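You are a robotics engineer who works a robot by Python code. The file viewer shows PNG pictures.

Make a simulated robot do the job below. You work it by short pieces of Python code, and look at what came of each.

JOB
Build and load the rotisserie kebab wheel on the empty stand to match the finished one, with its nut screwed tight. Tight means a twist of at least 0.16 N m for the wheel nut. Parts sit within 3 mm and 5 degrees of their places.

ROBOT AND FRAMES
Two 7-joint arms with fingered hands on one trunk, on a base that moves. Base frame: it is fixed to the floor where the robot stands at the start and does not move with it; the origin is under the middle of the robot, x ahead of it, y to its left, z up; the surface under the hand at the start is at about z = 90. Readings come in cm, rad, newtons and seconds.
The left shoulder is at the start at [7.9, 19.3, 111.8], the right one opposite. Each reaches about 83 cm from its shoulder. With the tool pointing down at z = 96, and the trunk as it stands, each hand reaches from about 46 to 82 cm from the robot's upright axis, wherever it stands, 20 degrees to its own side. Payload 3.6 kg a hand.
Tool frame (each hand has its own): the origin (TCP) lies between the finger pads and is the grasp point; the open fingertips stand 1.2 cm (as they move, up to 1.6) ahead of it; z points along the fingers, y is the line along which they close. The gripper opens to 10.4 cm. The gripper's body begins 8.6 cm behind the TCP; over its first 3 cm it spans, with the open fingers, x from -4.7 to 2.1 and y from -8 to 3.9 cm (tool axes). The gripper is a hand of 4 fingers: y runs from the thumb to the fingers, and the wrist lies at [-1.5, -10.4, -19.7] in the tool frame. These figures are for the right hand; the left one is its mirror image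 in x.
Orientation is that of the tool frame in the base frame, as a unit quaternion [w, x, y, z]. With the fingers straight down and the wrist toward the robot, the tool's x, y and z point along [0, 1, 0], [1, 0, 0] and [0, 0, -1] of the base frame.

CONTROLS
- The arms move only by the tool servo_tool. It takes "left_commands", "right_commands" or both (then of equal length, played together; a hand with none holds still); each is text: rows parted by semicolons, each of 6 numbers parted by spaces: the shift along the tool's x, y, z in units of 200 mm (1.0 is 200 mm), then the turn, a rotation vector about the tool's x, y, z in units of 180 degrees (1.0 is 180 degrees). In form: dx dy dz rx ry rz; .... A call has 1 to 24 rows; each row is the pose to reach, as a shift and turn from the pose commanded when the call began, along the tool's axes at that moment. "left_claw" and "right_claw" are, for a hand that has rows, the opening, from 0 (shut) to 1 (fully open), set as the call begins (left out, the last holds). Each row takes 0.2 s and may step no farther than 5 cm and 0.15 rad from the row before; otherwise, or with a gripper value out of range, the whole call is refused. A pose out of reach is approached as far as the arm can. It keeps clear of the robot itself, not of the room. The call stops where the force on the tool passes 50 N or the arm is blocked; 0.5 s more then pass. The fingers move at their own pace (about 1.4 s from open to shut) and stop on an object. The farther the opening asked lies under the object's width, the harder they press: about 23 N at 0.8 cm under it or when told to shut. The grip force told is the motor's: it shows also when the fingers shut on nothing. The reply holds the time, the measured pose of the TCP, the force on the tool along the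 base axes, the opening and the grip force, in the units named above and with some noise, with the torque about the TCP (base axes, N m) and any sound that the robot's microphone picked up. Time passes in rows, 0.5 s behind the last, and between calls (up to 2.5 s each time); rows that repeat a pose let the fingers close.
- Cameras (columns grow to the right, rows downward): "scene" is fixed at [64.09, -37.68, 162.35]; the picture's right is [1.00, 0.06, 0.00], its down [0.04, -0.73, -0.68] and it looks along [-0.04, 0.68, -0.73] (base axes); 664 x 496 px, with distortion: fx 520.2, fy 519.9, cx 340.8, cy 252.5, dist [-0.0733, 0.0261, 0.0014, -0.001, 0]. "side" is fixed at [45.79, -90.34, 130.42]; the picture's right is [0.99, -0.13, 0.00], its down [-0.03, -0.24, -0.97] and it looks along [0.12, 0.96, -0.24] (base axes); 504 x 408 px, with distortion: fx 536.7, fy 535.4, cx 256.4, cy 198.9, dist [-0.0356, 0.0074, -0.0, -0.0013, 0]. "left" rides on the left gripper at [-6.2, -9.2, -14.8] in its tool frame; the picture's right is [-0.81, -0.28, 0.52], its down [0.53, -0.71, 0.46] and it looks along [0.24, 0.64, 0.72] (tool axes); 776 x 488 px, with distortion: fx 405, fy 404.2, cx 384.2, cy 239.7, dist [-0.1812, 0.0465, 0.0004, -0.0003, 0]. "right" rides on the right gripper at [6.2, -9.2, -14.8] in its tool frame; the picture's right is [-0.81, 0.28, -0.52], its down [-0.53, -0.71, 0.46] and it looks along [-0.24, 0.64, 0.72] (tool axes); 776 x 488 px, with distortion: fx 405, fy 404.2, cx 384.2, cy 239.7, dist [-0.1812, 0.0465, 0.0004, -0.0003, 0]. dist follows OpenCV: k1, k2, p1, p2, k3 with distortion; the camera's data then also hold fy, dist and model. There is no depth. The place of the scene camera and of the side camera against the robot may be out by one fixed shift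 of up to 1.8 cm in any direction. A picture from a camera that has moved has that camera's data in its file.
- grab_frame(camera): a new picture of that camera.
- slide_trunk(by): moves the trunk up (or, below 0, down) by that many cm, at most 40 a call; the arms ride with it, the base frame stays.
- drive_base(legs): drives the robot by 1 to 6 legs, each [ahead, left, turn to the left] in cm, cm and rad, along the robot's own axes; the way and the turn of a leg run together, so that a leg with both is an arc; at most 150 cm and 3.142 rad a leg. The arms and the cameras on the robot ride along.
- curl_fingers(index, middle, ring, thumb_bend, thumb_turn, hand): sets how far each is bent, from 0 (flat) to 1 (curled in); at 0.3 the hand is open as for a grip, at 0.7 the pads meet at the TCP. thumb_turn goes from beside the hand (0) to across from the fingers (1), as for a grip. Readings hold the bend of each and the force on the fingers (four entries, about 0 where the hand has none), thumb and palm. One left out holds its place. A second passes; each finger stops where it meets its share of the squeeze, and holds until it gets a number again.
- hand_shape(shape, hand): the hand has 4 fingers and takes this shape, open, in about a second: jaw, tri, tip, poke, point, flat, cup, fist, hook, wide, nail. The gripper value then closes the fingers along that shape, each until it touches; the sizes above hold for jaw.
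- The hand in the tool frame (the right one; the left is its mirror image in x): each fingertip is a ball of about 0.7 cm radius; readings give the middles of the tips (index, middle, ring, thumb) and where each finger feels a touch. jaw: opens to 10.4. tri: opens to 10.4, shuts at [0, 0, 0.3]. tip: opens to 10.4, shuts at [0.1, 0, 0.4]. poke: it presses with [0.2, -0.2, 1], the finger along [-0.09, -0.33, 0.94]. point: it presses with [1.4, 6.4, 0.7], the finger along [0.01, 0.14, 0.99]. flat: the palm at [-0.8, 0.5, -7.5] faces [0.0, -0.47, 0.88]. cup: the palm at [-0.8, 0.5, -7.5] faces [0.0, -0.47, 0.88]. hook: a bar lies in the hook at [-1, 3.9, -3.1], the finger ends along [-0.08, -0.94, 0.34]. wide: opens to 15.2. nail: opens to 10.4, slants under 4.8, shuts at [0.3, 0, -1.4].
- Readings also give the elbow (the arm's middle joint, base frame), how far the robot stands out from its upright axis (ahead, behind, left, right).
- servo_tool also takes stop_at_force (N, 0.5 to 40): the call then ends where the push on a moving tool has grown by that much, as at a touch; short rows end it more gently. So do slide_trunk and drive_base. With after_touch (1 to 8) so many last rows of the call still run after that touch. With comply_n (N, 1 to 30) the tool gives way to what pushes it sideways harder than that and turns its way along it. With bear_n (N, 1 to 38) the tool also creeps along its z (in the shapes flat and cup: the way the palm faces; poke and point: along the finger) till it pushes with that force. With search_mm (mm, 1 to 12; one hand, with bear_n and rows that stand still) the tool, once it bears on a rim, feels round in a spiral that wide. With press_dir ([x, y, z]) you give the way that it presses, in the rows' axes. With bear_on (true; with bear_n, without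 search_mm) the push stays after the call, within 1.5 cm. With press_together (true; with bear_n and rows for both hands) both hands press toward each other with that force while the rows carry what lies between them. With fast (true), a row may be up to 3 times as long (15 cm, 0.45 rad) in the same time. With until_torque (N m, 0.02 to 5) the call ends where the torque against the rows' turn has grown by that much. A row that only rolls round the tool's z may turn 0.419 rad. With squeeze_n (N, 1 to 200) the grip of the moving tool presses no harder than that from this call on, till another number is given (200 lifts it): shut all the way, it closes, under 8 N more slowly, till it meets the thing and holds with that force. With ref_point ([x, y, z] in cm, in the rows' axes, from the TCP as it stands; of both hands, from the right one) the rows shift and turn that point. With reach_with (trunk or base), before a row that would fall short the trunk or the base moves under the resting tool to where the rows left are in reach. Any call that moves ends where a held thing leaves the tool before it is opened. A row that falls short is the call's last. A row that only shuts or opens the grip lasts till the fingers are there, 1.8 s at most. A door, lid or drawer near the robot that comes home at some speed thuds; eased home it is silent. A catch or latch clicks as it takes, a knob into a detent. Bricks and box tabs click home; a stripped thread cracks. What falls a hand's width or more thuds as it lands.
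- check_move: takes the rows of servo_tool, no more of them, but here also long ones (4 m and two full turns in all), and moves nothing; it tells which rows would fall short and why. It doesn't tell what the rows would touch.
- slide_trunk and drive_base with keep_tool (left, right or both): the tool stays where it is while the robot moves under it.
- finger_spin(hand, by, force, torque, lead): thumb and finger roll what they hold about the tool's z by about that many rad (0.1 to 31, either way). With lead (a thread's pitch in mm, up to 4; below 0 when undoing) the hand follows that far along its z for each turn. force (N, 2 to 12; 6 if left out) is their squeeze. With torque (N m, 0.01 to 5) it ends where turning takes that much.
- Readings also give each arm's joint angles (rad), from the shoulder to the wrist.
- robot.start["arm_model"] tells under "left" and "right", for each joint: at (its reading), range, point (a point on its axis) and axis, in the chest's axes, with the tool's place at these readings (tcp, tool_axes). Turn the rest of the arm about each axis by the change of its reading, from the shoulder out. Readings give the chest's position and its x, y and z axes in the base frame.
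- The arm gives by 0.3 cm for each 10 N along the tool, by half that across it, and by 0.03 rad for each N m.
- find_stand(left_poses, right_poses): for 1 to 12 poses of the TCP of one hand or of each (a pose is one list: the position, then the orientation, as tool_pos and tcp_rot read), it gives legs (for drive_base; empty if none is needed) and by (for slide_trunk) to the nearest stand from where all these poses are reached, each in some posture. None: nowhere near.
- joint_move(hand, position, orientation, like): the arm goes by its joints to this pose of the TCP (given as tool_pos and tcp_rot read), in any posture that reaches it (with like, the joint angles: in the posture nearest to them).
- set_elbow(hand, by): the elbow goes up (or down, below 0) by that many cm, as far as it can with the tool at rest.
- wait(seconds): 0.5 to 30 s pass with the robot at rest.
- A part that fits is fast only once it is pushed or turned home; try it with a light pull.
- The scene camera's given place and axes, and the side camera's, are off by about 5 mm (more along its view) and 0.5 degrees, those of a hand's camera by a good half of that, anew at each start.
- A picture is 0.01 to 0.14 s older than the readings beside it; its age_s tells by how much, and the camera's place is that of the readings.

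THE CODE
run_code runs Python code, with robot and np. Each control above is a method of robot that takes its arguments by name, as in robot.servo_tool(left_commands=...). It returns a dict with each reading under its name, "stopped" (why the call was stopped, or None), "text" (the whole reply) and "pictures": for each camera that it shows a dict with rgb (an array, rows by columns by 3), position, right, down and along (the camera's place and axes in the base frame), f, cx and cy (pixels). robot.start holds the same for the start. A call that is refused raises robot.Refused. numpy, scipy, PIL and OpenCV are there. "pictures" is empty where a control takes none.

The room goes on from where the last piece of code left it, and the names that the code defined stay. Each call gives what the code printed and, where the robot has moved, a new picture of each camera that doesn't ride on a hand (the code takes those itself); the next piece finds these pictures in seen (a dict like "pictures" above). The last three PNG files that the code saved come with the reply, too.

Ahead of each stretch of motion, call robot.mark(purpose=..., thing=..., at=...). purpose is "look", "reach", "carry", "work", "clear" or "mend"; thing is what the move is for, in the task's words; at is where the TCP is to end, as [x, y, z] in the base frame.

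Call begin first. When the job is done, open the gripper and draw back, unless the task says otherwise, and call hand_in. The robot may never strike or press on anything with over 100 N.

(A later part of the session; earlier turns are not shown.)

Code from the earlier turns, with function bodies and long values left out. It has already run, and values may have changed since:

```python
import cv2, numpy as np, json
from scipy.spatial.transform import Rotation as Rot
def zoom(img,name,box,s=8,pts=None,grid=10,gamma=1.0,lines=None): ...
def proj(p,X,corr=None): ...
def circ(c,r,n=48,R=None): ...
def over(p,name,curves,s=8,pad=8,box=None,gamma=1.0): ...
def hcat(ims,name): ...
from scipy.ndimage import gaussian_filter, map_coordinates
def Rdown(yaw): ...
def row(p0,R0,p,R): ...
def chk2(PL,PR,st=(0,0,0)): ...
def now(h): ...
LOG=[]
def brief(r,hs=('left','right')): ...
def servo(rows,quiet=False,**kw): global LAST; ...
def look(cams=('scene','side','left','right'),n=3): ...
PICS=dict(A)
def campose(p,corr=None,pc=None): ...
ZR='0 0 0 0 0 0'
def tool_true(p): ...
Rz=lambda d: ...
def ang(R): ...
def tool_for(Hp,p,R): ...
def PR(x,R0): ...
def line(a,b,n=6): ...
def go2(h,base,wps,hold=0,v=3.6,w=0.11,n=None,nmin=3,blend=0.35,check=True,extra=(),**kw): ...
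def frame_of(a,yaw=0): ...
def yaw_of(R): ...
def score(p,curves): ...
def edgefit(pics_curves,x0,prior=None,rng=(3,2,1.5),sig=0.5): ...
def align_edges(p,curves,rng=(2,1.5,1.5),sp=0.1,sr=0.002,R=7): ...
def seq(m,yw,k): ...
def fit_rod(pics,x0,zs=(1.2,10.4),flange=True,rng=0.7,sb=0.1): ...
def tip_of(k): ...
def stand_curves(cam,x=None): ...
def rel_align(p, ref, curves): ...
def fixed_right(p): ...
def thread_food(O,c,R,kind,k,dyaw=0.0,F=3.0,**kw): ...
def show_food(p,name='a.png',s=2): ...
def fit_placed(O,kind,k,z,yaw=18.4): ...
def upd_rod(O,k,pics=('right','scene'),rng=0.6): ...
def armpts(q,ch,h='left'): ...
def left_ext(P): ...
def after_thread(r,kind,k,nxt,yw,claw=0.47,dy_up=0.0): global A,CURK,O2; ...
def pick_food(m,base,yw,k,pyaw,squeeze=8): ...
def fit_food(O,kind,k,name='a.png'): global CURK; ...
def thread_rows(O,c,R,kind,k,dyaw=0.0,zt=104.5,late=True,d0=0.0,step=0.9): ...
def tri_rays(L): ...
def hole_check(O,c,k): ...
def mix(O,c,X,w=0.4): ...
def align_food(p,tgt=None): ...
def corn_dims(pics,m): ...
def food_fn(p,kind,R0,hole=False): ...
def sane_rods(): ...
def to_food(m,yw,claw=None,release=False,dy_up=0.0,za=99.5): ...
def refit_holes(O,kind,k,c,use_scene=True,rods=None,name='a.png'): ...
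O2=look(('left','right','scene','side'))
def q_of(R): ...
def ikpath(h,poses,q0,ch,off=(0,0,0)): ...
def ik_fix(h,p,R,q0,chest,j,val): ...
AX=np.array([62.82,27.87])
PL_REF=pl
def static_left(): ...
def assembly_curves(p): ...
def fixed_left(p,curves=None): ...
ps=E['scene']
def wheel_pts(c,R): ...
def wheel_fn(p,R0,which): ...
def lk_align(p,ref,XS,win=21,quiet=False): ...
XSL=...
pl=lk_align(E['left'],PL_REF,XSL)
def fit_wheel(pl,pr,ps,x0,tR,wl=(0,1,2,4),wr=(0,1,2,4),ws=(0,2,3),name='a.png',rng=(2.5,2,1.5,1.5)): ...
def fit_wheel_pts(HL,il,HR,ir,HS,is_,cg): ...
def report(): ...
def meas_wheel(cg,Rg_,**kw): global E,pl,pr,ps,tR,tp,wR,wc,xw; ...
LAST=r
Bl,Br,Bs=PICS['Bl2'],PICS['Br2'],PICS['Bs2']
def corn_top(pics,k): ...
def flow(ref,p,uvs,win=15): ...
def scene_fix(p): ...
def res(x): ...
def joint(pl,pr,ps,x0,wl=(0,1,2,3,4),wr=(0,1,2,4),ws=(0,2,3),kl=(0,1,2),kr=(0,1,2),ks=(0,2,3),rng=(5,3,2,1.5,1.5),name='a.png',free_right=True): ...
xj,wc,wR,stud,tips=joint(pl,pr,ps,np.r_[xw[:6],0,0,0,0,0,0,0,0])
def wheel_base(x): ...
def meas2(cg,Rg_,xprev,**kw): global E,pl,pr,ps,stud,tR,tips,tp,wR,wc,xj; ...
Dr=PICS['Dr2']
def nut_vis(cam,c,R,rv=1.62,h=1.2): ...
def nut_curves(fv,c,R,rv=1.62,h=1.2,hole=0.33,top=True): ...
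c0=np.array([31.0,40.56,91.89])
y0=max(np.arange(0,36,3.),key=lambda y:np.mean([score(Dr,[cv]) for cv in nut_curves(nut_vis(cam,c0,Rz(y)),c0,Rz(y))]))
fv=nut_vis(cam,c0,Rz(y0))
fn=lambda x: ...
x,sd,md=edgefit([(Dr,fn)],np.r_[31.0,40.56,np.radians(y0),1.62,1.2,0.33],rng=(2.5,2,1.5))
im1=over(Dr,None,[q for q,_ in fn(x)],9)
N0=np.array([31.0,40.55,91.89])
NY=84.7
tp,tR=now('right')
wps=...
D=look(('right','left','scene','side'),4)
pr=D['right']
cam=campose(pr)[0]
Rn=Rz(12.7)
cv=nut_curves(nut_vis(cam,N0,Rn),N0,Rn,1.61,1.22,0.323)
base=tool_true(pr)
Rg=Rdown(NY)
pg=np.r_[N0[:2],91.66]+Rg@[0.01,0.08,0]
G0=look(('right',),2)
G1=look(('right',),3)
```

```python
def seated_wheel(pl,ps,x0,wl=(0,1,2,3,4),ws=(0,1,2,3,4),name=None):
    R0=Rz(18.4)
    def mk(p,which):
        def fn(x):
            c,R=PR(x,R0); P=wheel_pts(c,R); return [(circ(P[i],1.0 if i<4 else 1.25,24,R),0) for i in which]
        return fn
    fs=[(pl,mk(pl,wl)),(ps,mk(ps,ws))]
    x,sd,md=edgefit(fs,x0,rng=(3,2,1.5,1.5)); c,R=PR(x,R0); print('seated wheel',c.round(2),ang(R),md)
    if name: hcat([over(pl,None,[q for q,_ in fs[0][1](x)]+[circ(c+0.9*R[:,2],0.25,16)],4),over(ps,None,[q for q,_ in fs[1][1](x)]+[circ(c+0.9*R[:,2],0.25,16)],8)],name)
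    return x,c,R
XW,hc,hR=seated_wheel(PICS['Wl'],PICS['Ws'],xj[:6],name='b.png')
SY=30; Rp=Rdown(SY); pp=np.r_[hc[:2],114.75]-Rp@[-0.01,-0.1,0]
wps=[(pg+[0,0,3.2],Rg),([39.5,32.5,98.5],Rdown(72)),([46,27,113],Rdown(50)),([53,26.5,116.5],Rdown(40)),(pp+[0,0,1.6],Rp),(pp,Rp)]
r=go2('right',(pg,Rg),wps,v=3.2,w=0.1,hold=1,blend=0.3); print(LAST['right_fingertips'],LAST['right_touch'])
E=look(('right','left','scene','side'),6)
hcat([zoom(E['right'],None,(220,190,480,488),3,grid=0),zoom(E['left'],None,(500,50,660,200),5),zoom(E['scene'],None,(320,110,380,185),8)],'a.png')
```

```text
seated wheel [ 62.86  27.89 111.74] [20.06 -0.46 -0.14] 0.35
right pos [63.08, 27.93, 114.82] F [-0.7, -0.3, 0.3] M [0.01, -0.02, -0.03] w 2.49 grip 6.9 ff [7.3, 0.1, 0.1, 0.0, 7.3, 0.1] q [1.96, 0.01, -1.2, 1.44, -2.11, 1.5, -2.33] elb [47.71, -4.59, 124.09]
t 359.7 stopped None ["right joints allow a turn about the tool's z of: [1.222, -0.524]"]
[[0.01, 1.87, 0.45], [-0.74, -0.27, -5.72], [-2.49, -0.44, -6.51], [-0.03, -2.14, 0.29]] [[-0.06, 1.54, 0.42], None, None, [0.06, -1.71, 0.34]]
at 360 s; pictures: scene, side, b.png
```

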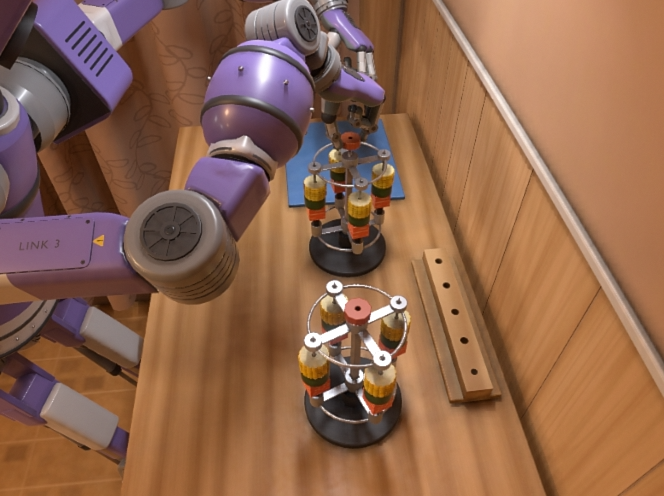

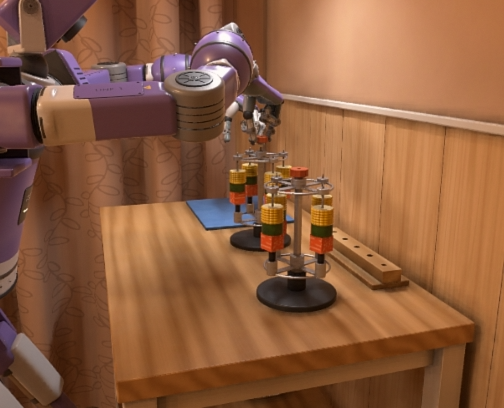

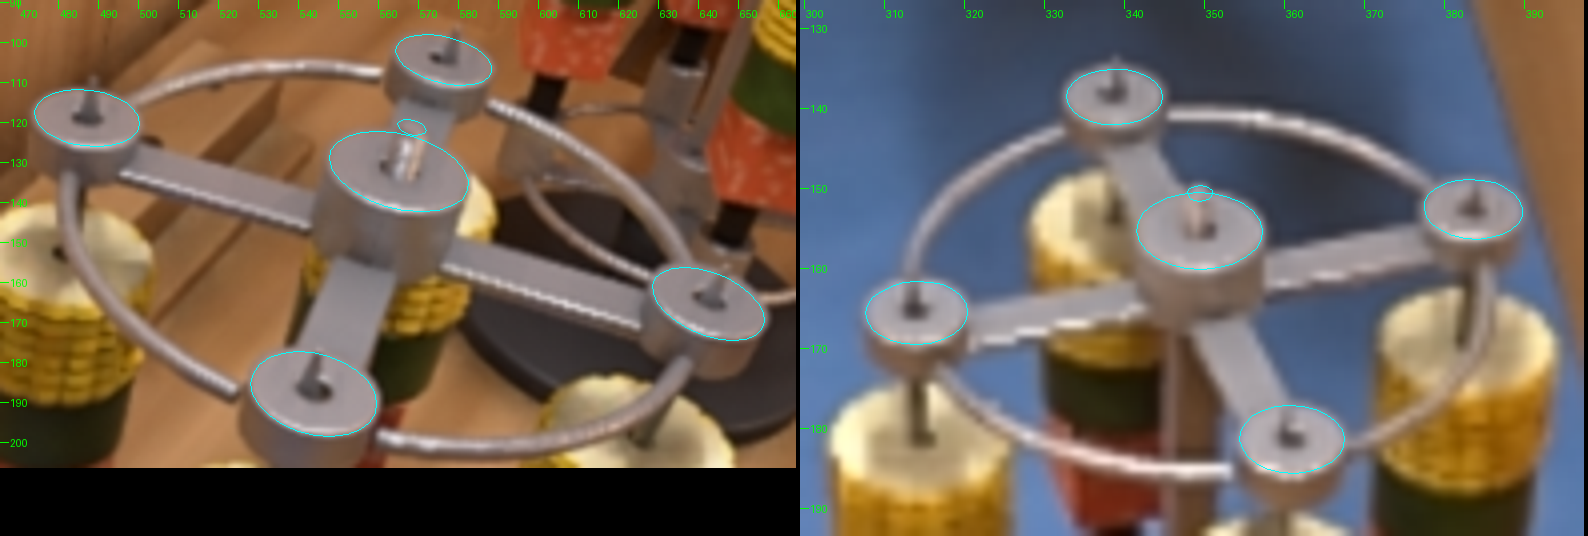

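```python
def meas_nut(cg,yaw,name='a.png',grab_=True,wr=(0,1,2,3),nutyaw_sig=0.2):
    global E,pl,pr,ps,tp,tR,xn,nc,nR,hc,hR,nbase
    if grab_: E=look(('right','left','scene'),6)
    pl=lk_align(E['left'],PL_REF,XSL,quiet=True); pr=E['right']; ps=scene_fix(E['scene']); pr['pc']=np.zeros(6); tp,tR=tool_true(pr); pos=campose(pr)[0]
    Rn=tR@Rdown(0).T@Rz(yaw); R0=Rz(18.4)
    if cg is None: cg=tp+tR@[0,-0.1,-0.25]
    def wf(x,which):
        c,R=PR(x,R0); P=wheel_pts(c,R); return [(circ(P[i],1.0 if i<4 else 1.25,24,R),0) for i in which]
    FV={id(p):nut_vis(campose(p)[0],cg,Rn) for p in (pl,pr,ps)}
    def nf(x,p):
        c,R=PR(x,Rn); return nut_curves(FV[id(p)],c,R,1.61,1.22,0.323,top=False)
    # nut in the right picture alone
    g=np.arange(-.3,.31,.1); x1=max((np.r_[cg+[a,b,0],0,0,0] for a in g for b in g),key=lambda x:score(pr,nf(x,pr)))
    x1,sd,md1=edgefit([(pr,lambda x:nf(x,pr))],x1,prior=lambda x:np.r_[(x[2]-cg[2])/0.1,x[3:5]/0.02,x[5]/nutyaw_sig],rng=(3,2,1.5))
    sh=max((np.array([a,b,c]) for a in g for b in g for c in (-.1,0,.1)),key=lambda s_:score(pr,wf(np.r_[XW[:3]-s_,XW[3:]],wr)))
    T=lambda x,cv:[((c-pos)@Rot.from_rotvec(x[15:18]).as_matrix()+pos-x[12:15],pol) for c,pol in cv]
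    fs=[(pl,lambda x:nf(x[:6],pl)+wf(x[6:12],(0,1,2,3))),(pr,lambda x:T(x,nf(x[:6],pr)+wf(x[6:12],wr))),(ps,lambda x:nf(x[:6],ps)+wf(x[6:12],(0,1,2,3)))]
    xn,sd,md=edgefit(fs,np.r_[x1[:3]+sh,x1[3:],XW,sh,0,0,0],prior=lambda x:np.r_[x[12:15]/0.2,x[15:18]/0.005,x[3:5]/0.03],rng=(3,2,1.5,1.5))
    nc,nR=PR(xn[:6],Rn); hc,hR=PR(xn[6:12],R0); Rc=Rot.from_rotvec(xn[15:18]).as_matrix(); nbase=(Rc@(tp+xn[12:15]-pos)+pos,Rc@tR)
    st_=hc+0.88*hR[:,2]; nb=nc-1.7*nR[:,2]
    print('md',md1,md,'nut top',nc.round(2),ang(nR),'hub',hc.round(2),ang(hR),'right',xn[12:].round(3),'in hand',(nbase[1].T@(nc-nbase[0])).round(2),'sd',sd[:5].round(3))
    print('nut bottom - stud top',(nb-st_).round(2))
    hcat([over(p,None,[q for q,_ in f(xn)],s_) for (p,f),s_ in zip(fs,(3,2,6))],name)
meas_nut(None,0,grab_=False)
hcat([zoom(E['right'],None,(290,250,450,410),4,grid=0),zoom(E['left'],None,(520,60,630,170),6),zoom(E['scene'],None,(325,115,375,175),10)],'b.png')
```

```text
md 0.22 0.26 nut top [ 62.84  28.08 115.02] [30.2   0.33  0.79] hub [ 62.83  27.94 111.71] [20.21 -0.13  0.47] right [ 0.019  0.163  0.063 -0.002 -0.003 -0.002] in hand [ 0.05 -0.06 -0.25] sd [0.009 0.012 0.007 0.007 0.008]
nut bottom - stud top [0.   0.17 0.73]
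at 360 s; pictures: a.png, b.png
```

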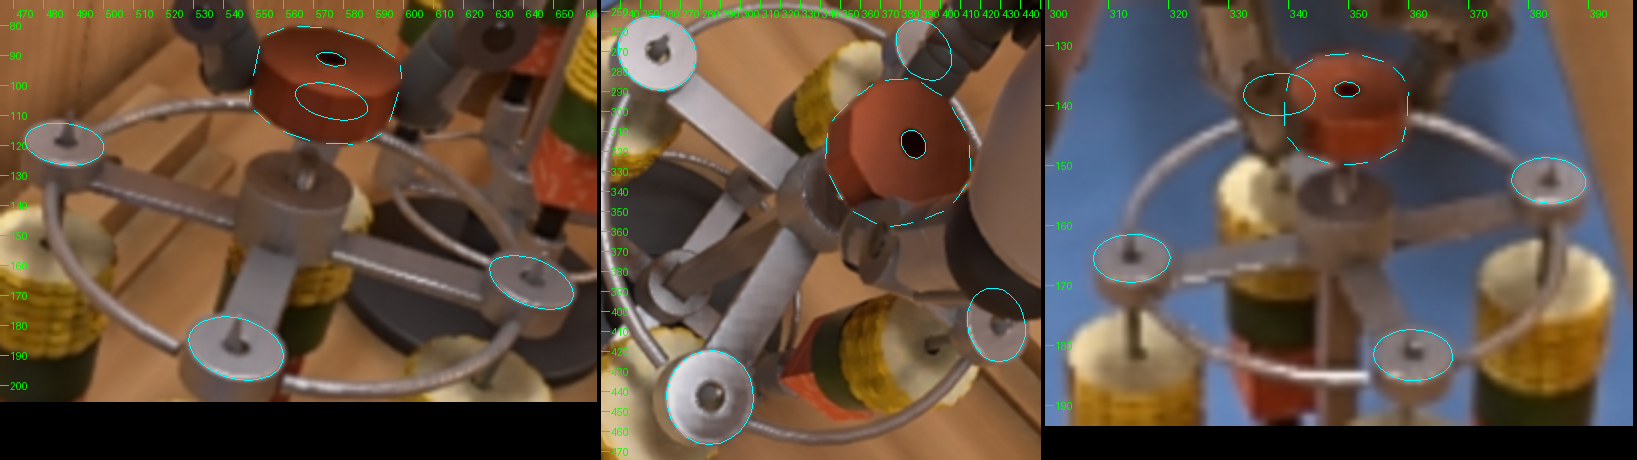

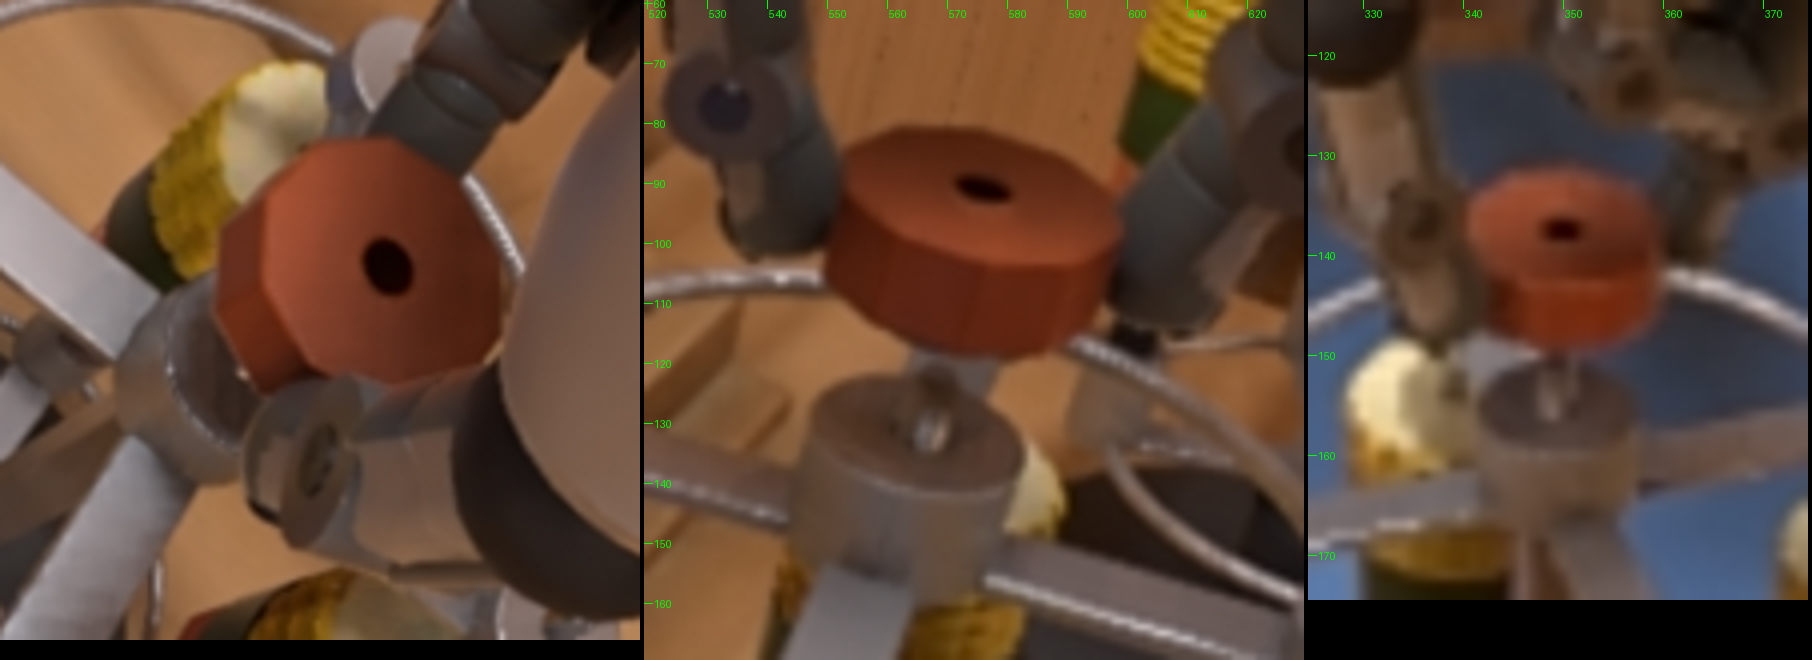

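```python
Hn=(nbase[1].T@(nc-nbase[0]),nbase[1].T@nR)
Rn_t=frame_of(np.array([0,-0.003,1.]),30.2); st_=hc+0.88*hR[:,2]+[-0.02,-0.01,0]
tg=np.r_[st_[:2],nc[2]-0.5]; p1,R1=tool_for(Hn,tg,Rn_t)
robot.mark(purpose='carry',thing='wheel nut',at=[p1[0],p1[1],113.9])
r=go2('right',nbase,[(p1,R1)],n=3,hold=1); print(r['right_fingertips'])
XW=xn[6:12].copy(); meas_nut(None,0)
```

```text
right pos [62.96, 27.91, 114.25] F [0.2, -0.9, 0.0] M [0.01, -0.02, 0.0] w 2.49 grip 6.9 ff [7.3, 0.1, 0.0, 0.0, 7.3, 0.0] q [1.96, 0.02, -1.21, 1.45, -2.11, 1.5, -2.33] elb [48.01, -4.94, 124.17]
t 360.8 stopped None ["right joints allow a turn about the tool's z of: [1.222, -0.524]"]
[[0.01, 1.87, 0.45], [-0.74, -0.27, -5.72], [-2.49, -0.44, -6.51], [-0.03, -2.14, 0.29]]
md 0.15 0.24 nut top [ 62.86  27.91 114.57] [29.5   0.87  0.76] hub [ 62.84  27.91 111.74] [20.24 -0.26 -0.32] right [ 0.01   0.037 -0.024 -0.003 -0.002  0.001] in hand [ 0.08 -0.09 -0.3 ] sd [0.009 0.012 0.008 0.007 0.007]
nut bottom - stud top [-0.    0.01  0.25]
at 361 s; pictures: scene, side, a.png
```

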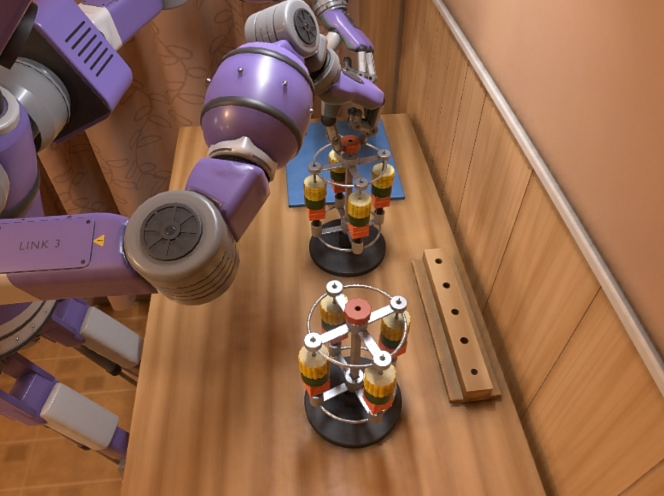

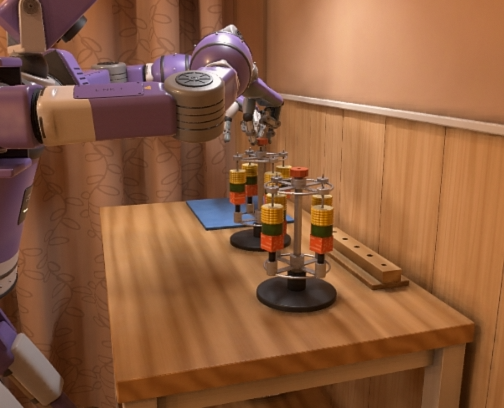

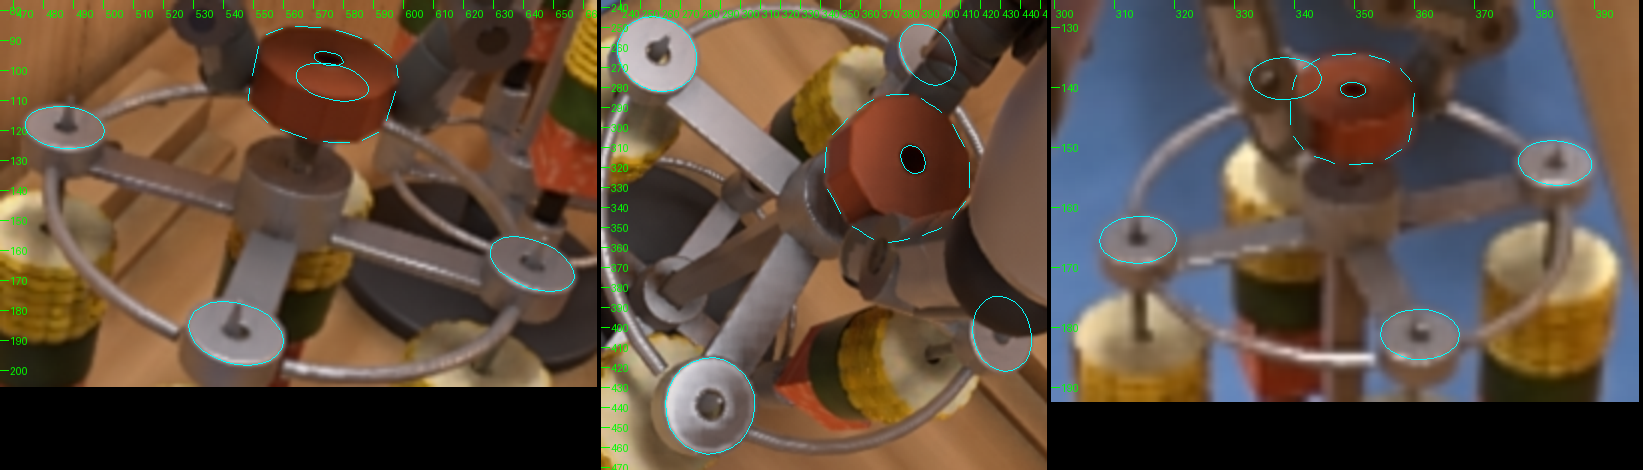

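```python
tp0,tR0=nbase; z_before=nc[2]
r=servo({'right':[row(tp0,tR0,tp0+[-0.015,-0.01,-d],tR0) for d in (0.12,0.24,0.36,0.48,0.6,0.72,0.84,0.96,1.1,1.25)]},stop_at_force=3.0); print(r['right_fingertips'],r['right_touch'])
meas_nut(None,0)
S=look(('side',),6)
hcat([zoom(E['right'],None,(290,250,450,410),4,grid=0),zoom(E['left'],None,(520,60,630,170),6),zoom(S['side'],None,(240,128,285,175),11)],'b.png')
```

```text
right pos [62.91, 27.89, 113.65] F [-0.5, -0.7, 1.7] M [0.0, 0.0, -0.01] w 2.49 grip 7.1 ff [7.7, 0.0, 0.0, 0.0, 7.6, 0.1] q [1.95, 0.02, -1.22, 1.46, -2.12, 1.5, -2.32] elb [47.91, -4.79, 123.48]
t 363.1 stopped stopped in row 9 (right hand): the force on the tool changed by as much as was asked; the commanded pose now lies on the row's line, as far along as the tool got ["right joints allow a turn about the tool's z of: [1.222, -0.524]", "stopped in row 9 (right hand): the force on the tool changed by as much as was asked; the commanded pose now lies on the row's line, as far along as the tool got"]
[[0.01, 1.87, 0.45], [-0.74, -0.27, -5.72], [-2.49, -0.44, -6.51], [-0.03, -2.14, 0.29]] [[-0.03, 1.36, 0.39], None, None, [0.0, -1.74, 0.26]]
md 0.12 0.25 nut top [ 62.79  27.91 113.85] [29.38  0.66  1.19] hub [ 62.82  27.9  111.7 ] [20.15 -0.05  0.53] right [-0.176  0.049 -0.125 -0.002 -0.004 -0.001] in hand [ 0.06 -0.07 -0.27] sd [0.009 0.011 0.008 0.007 0.008]
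nut bottom - stud top [-0.04  0.06 -0.43]
at 363 s; pictures: scene, side, a.png, b.png
```

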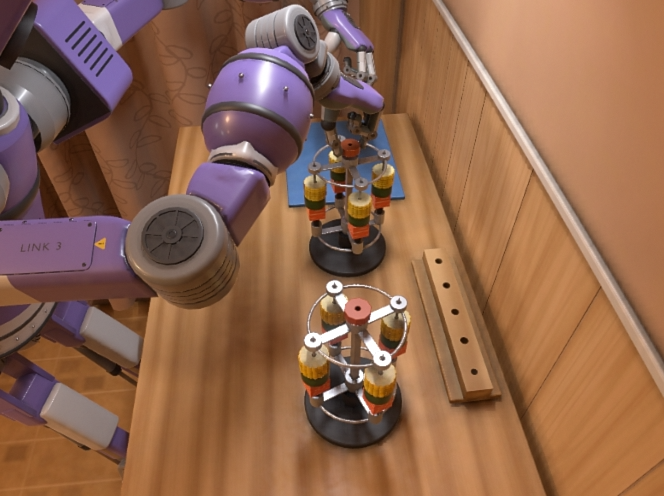

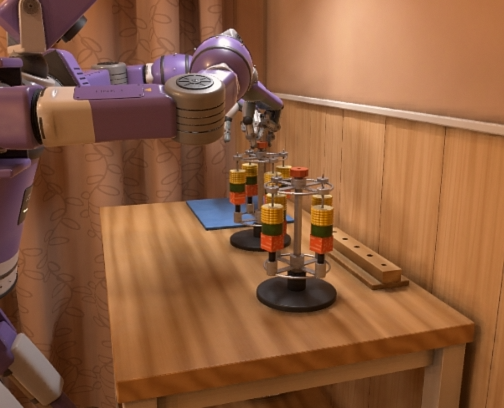

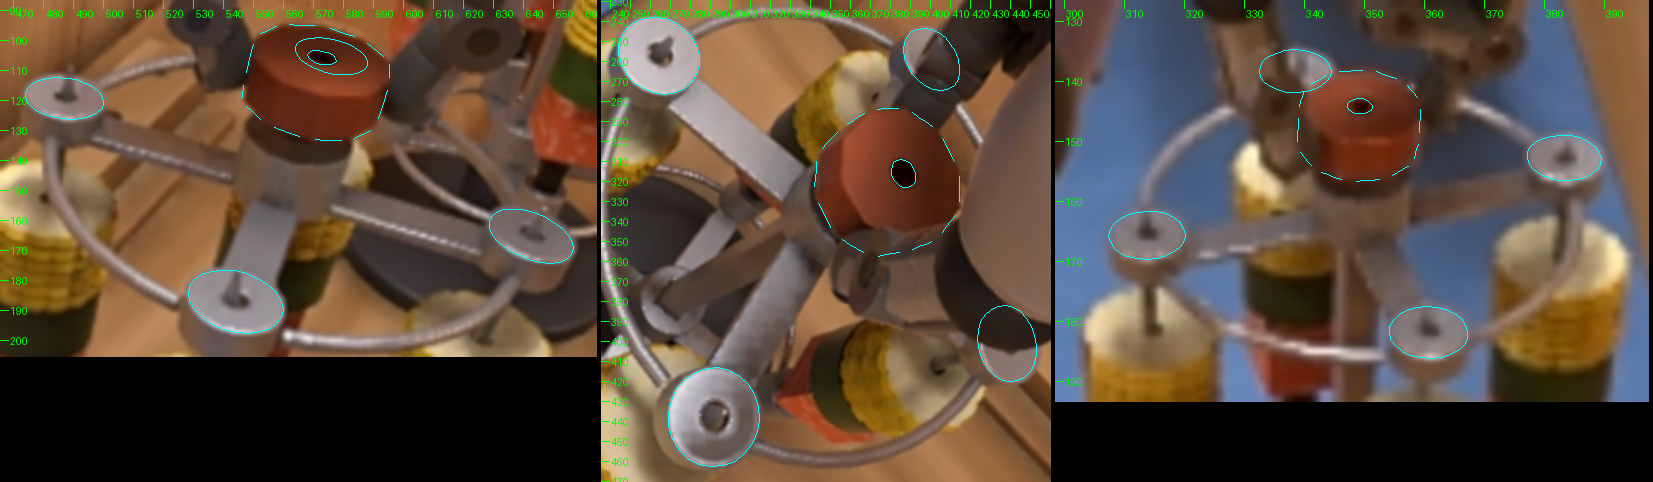

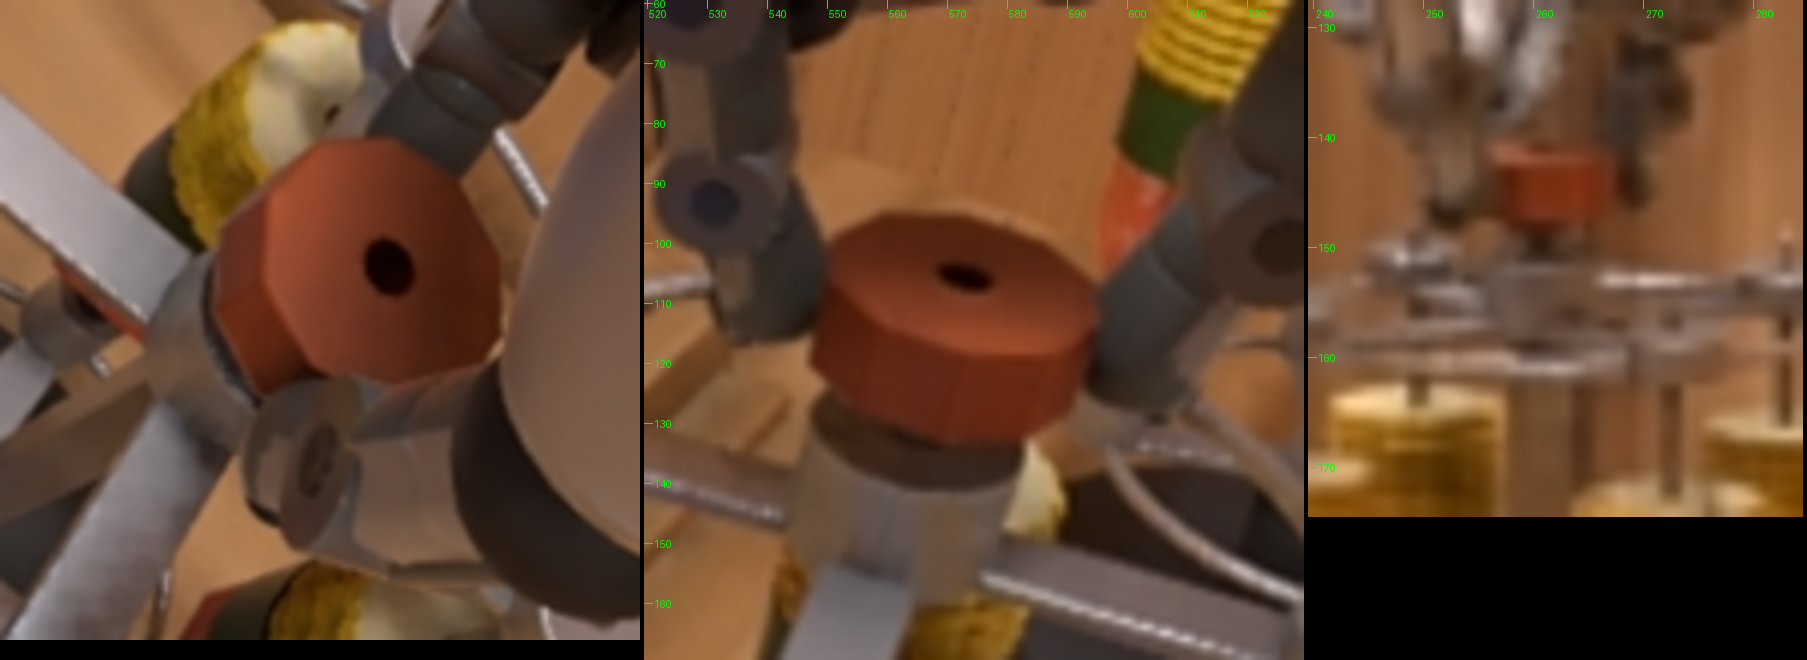

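```python
robot.mark(purpose='work',thing='wheel nut',at=[62.85,27.9,113.2])
z_b=nc[2]
r=robot.finger_spin(hand='right',by=6.3,force=6,torque=0.08,lead=1.2); LAST=r; LOG.append({k:v for k,v in r.items() if k!='pictures'}); brief(r,('right',)); print(r['right_fingertips'])
def meas_nut2(cg,name='a.png'):
    global E,pl,ps,nc,nR,hc,hR,xn2
    E=look(('right','left','scene'),6); pl=lk_align(E['left'],PL_REF,XSL,quiet=True); ps=scene_fix(E['scene']); R0=Rz(18.4)
    def wf(x,which):
        c,R=PR(x,R0); P=wheel_pts(c,R); return [(circ(P[i],1.0 if i<4 else 1.25,24,R),0) for i in which]
    msc=lambda p,cv:np.mean([score(p,[c]) for c in cv])
    g=(-.15,0,.15); cg=max((cg+[a,b,c] for a in g for b in g for c in np.arange(-.5,.21,.07)),key=lambda c:sum(score(p,[(circ(c,0.323,20),0)])+score(p,[(circ(c,1.57,30),0)]) for p in (pl,ps)))
    y0=max(np.arange(0,36,2.),key=lambda y:msc(pl,nut_curves(nut_vis(campose(pl)[0],cg,Rz(y)),cg,Rz(y),1.61,1.22,0.323,top=True))); Rn=Rz(y0)
    FV={id(p):nut_vis(campose(p)[0],cg,Rn) for p in (pl,ps)}
    nf=lambda x,p:nut_curves(FV[id(p)],*PR(x,Rn),1.61,1.22,0.323,top=(p is pl))
    fs=[(pl,lambda x:nf(x[:6],pl)+wf(x[6:12],(0,1,2))),(ps,lambda x:nf(x[:6],ps)+wf(x[6:12],(0,2,3)))]
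    xn2,sd,md=edgefit(fs,np.r_[cg,0,0,0,XW],prior=lambda x:x[3:5]/0.03,rng=(3,2,1.5,1.5)); nc,nR=PR(xn2[:6],Rn); hc,hR=PR(xn2[6:12],R0)
    print('md',md,'nut top',nc.round(2),ang(nR),'hub',hc.round(2),ang(hR),'nut-hub',(nc-hc).round(3))
    hcat([over(p,None,[q for q,_ in f(xn2)],s_) for (p,f),s_ in zip(fs,(4,7))],name)
    hcat([zoom(E['right'],None,(290,250,450,410),4,grid=0),zoom(E['left'],None,(520,60,630,170),6)],'b.png')
meas_nut2(nc)
```

```text
right pos [62.9, 27.82, 113.4] F [1.1, 0.7, 0.4] M [0.0, 0.0, 0.0] w 2.69 grip 0.0 ff [0.0, 0.1, 0.1, 0.0, 0.0, 0.0] q [1.94, 0.02, -1.22, 1.46, -2.12, 1.49, -2.32] elb [48.03, -4.95, 123.43]
t 383.6 stopped None ['fingers rolled: 6.336', 'strokes: 10']
[[0.84, 2.21, 0.41], [-0.83, -0.26, -5.07], [-2.47, -0.48, -5.88], [-0.86, -2.54, 0.42]]
md 0.28 nut top [ 62.77  27.94 113.71] [39.5  -0.22 -0.15] hub [ 62.83  27.93 111.72] [15.35 -0.46  0.01] nut-hub [-0.052  0.005  1.99 ]
at 384 s; pictures: scene, side, a.png, b.png
```

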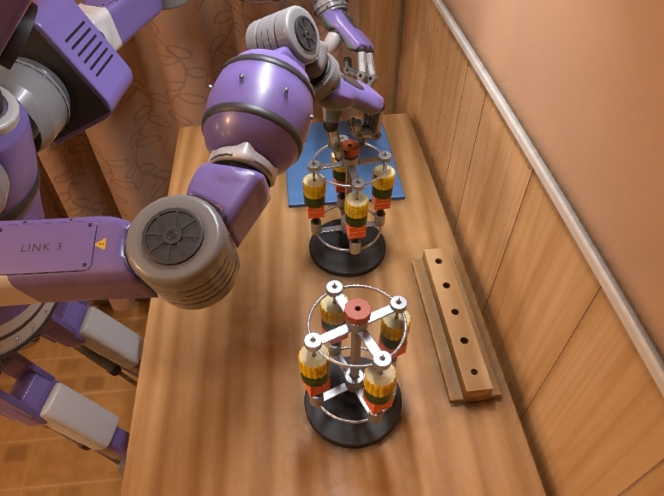

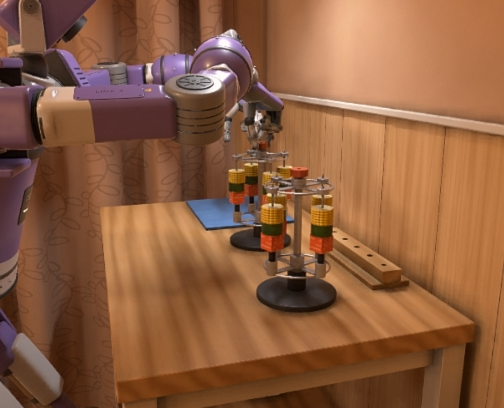

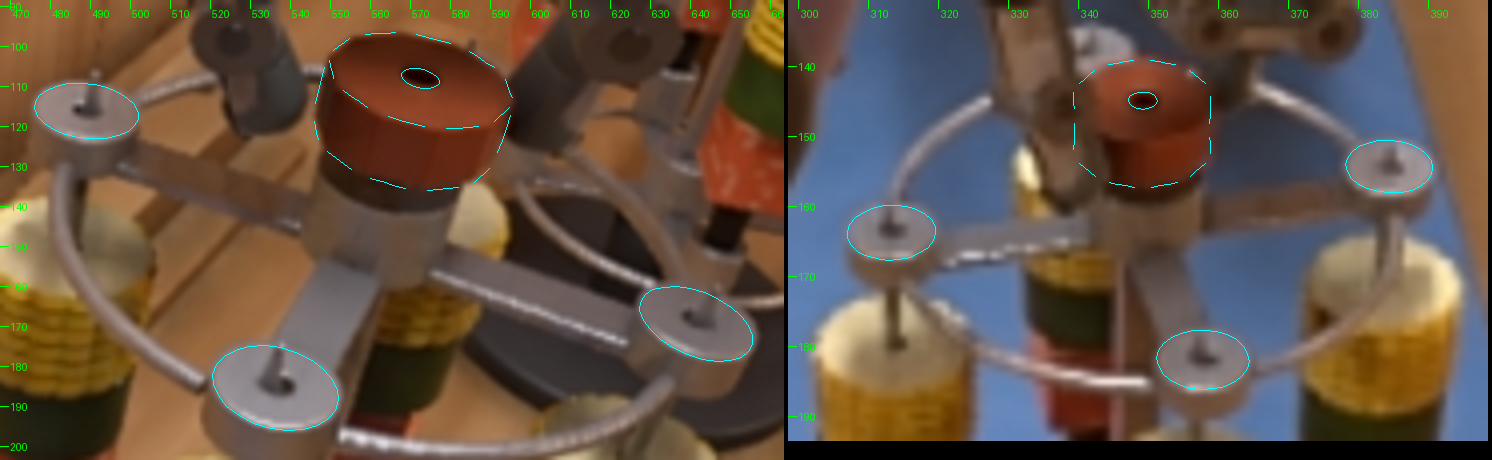

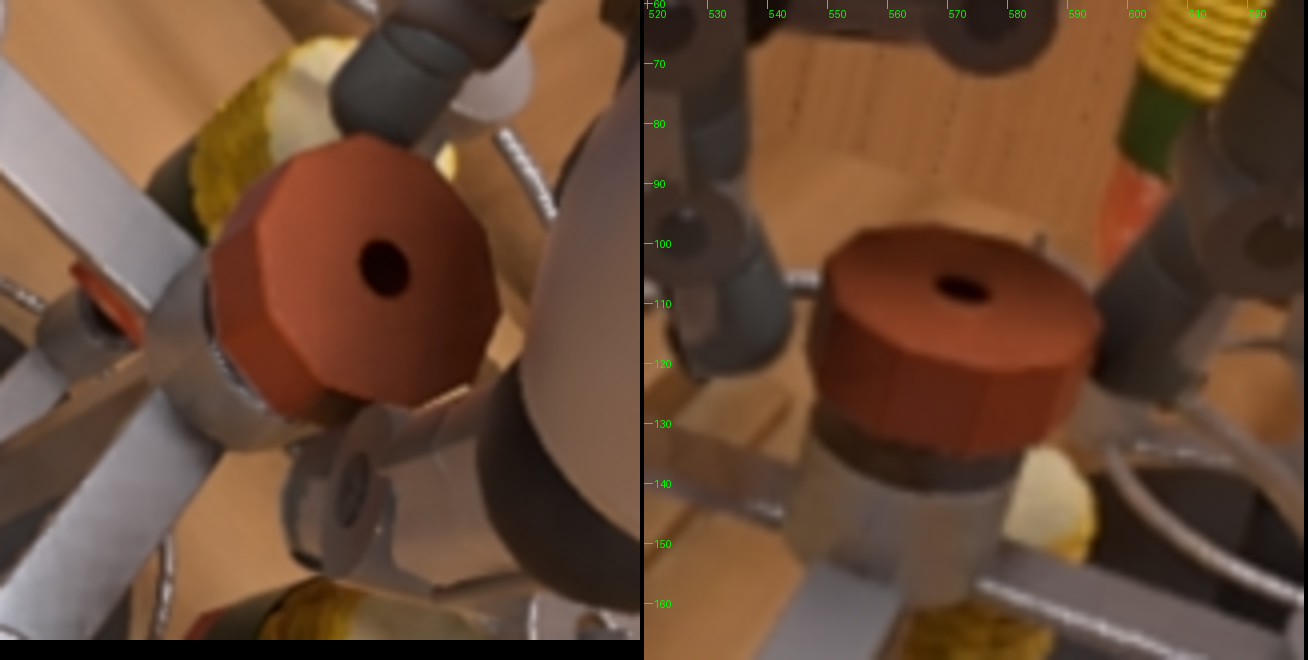

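```python
XW=xn2[6:12].copy()
r=robot.finger_spin(hand='right',by=16,force=6,torque=0.07,lead=1.4); LAST=r; LOG.append({k:v for k,v in r.items() if k!='pictures'}); brief(r,('right',)); print(r['right_fingertips'])
meas_nut2(nc)
```

```text
right pos [63.07, 28.01, 113.18] F [-0.5, -0.5, 0.2] M [0.05, 0.0, 0.01] w 3.56 grip 0.1 ff [0.0, 0.0, 0.0, 0.1, 0.1, 0.1] q [1.94, 0.02, -1.23, 1.46, -2.13, 1.49, -2.32] elb [47.79, -4.81, 123.5]
t 423.7 stopped the twist at the wrist rose to the torque asked for ['fingers rolled: 13.875', 'strokes: 19', 'stopped: the twist at the wrist rose to the torque asked for']
[[-0.09, 2.56, 0.41], [-0.83, -0.26, -5.07], [-2.5, -0.62, -5.9], [0.13, -2.58, 0.28]]
md 0.38 nut top [ 62.76  27.96 113.4 ] [24.84 -0.71  0.35] hub [ 62.77  28.   111.68] [19.35 -0.47 -0.58] nut-hub [-0.005 -0.038  1.718]
at 424 s; pictures: scene, side, a.png, b.png
```

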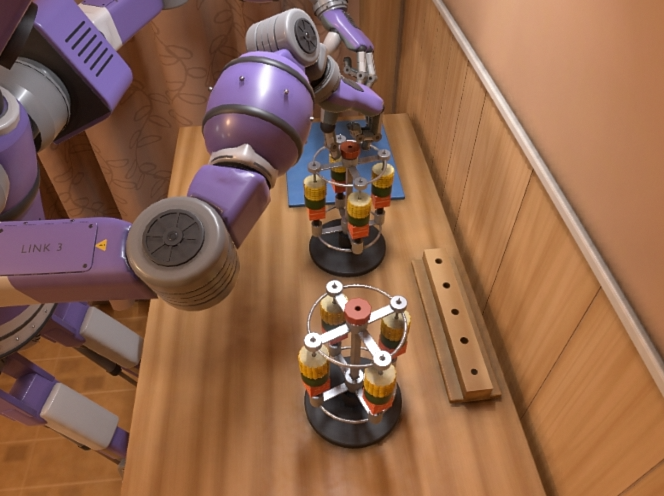

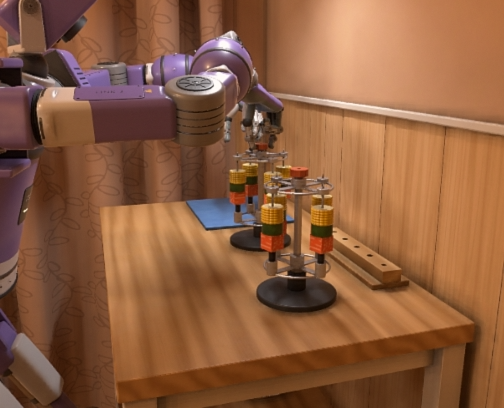

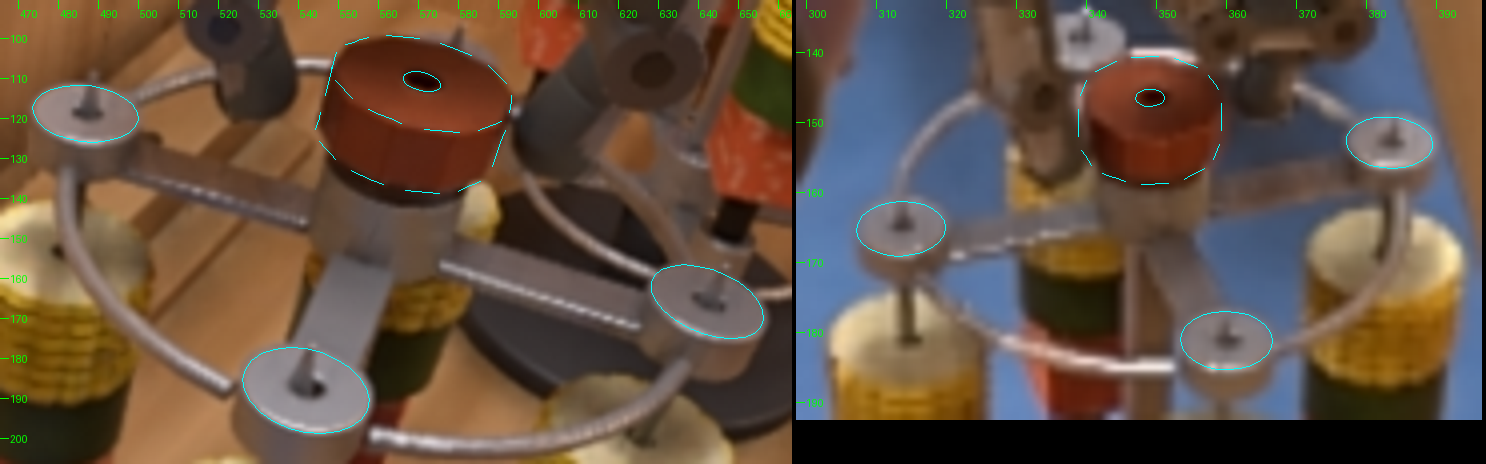

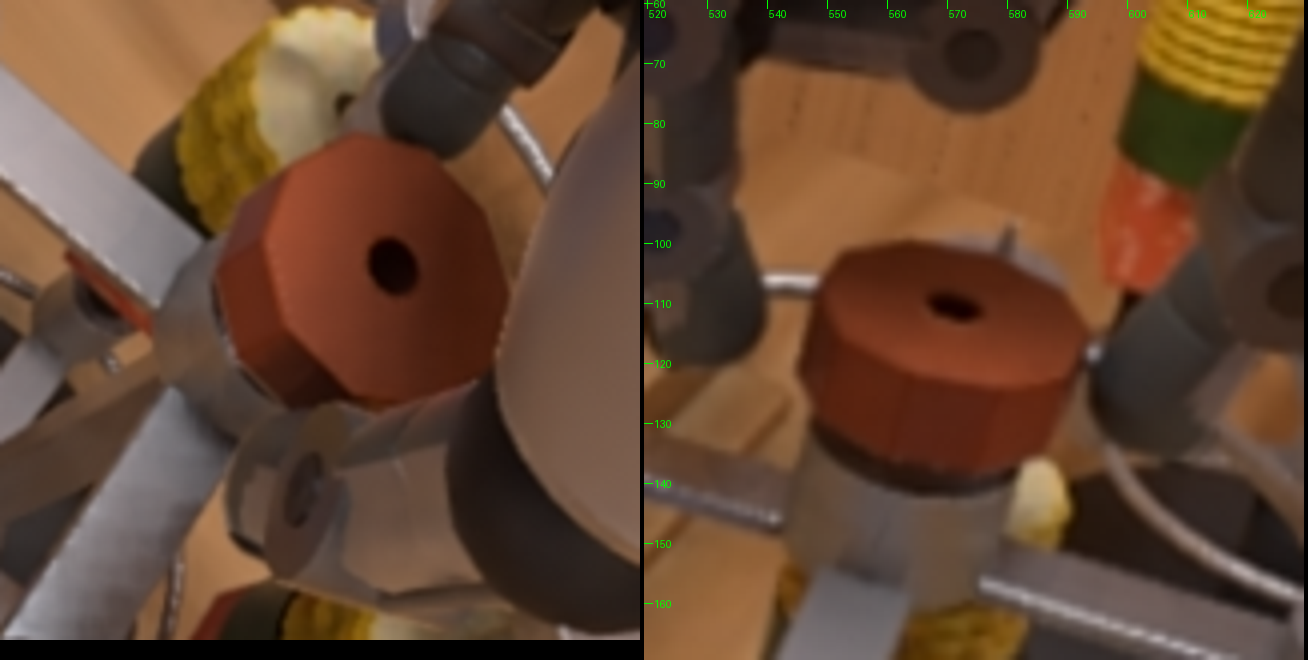

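```python
XW=xn2[6:12].copy(); pr=E['right']; pr['pc']=np.zeros(6); tp,tR=tool_true(pr)
Rn=Rz(24.8); fv=nut_vis(campose(pr)[0],nc,Rn); f=lambda x:nut_curves(fv,*PR(x,Rn),1.61,1.22,0.323,top=False)
g=np.arange(-.4,.41,.1); x1=max((np.r_[nc+[a,b,0],0,0,0] for a in g for b in g),key=lambda x:score(pr,f(x)))
x1,sd,md=edgefit([(pr,f)],x1,prior=lambda x:np.r_[(x[2]-nc[2])/0.15,x[3:5]/0.02],rng=(3,2,1.5)); nin=tR.T@(x1[:3]-tp); print('nut in hand',nin.round(2),md,np.degrees(x1[5])+24.8)
robot.mark(purpose='work',thing='wheel nut',at=[62.85,27.9,113.15])
d=np.array([nin[0]-0.0,nin[1]+0.08,0.03])
r=servo({'right':[row(tp,tR,tp+tR@d,tR)]*7},right_claw=0.0,squeeze_n=20); print(r['right_fingertips'],r['right_touch'])
tp,tR=now('right'); ctr=tp+tR@[0,-0.1,0]; M0=np.array(r['right_moment'])
PP=[(ctr+Rz(-np.degrees(a))@(tp-ctr),Rz(-np.degrees(a))@tR) for a in np.arange(1,21)*0.045]
rows=[row(tp,tR,p,R) for p,R in PP]; print(robot.check_move(right_commands='; '.join(rows))['text'][:100])
r=servo({'right':rows},until_torque=0.22); print(r['right_fingertips'],r['right_touch'],'tool yaw',yaw_of(now('right')[1]),'from',yaw_of(tR))
meas_nut2(nc)
```

```text
nut in hand [ 0.05 -0.08 -0.35] 0.19 20.181912623754336
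right pos [63.08, 28.0, 113.15] F [-0.5, -0.3, -0.1] M [0.0, 0.02, 0.02] w 2.69 grip 20.2 ff [17.5, 0.0, 0.1, 0.0, 17.6, 0.0] q [1.94, 0.02, -1.23, 1.46, -2.13, 1.49, -2.32] elb [48.1, -4.68, 123.27]
t 426.4 stopped None ["right joints allow a turn about the tool's z of: [1.222, -0.524]"]
[[0.01, 1.86, 0.29], [-0.87, -0.28, -5.8], [-2.44, -0.45, -6.53], [0.01, -2.07, 0.33]] [[-0.03, 1.41, 0.25], None, None, [0.02, -1.58, 0.3]]
every row is in reach
right fingertips at the last pose, as now bent (base frame): [[64.7, 27.2, 112
right pos [62.99, 27.89, 113.16] F [-1.7, -0.1, 0.8] M [0.03, -0.01, 0.19] w 2.43 grip 20.7 ff [18.8, 0.0, 0.1, 0.0, 19.6, 0.0] q [2.06, -0.05, -1.36, 1.42, -2.13, 1.61, -1.9] elb [47.36, -2.4, 126.65]
t 429.9 stopped stopped in row 10 (right hand): the torque grew by the amount asked; the commanded pose is now the measured one ["right joints allow a turn about the tool's z of: [0.873, -0.873]", 'stopped in row 10 (right hand): the torque grew by the amount asked; the commanded pose is now the measured one']
[[0.01, 1.86, 0.29], [-0.87, -0.32, -5.9], [-2.4, -0.4, -6.54], [-0.22, -2.13, 0.3]] [[-0.11, 1.5, 0.31], None, None, [-0.15, -1.71, 0.3]] tool yaw 9.028787151291708 from 30.501401539296083
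md 0.35 nut top [ 62.8   27.94 113.43] [32.17  0.41 -0.05] hub [ 62.82  27.86 111.46] [17.04  0.32  0.78] nut-hub [-0.024  0.075  1.972]
at 430 s; pictures: scene, side, a.png, b.png
```

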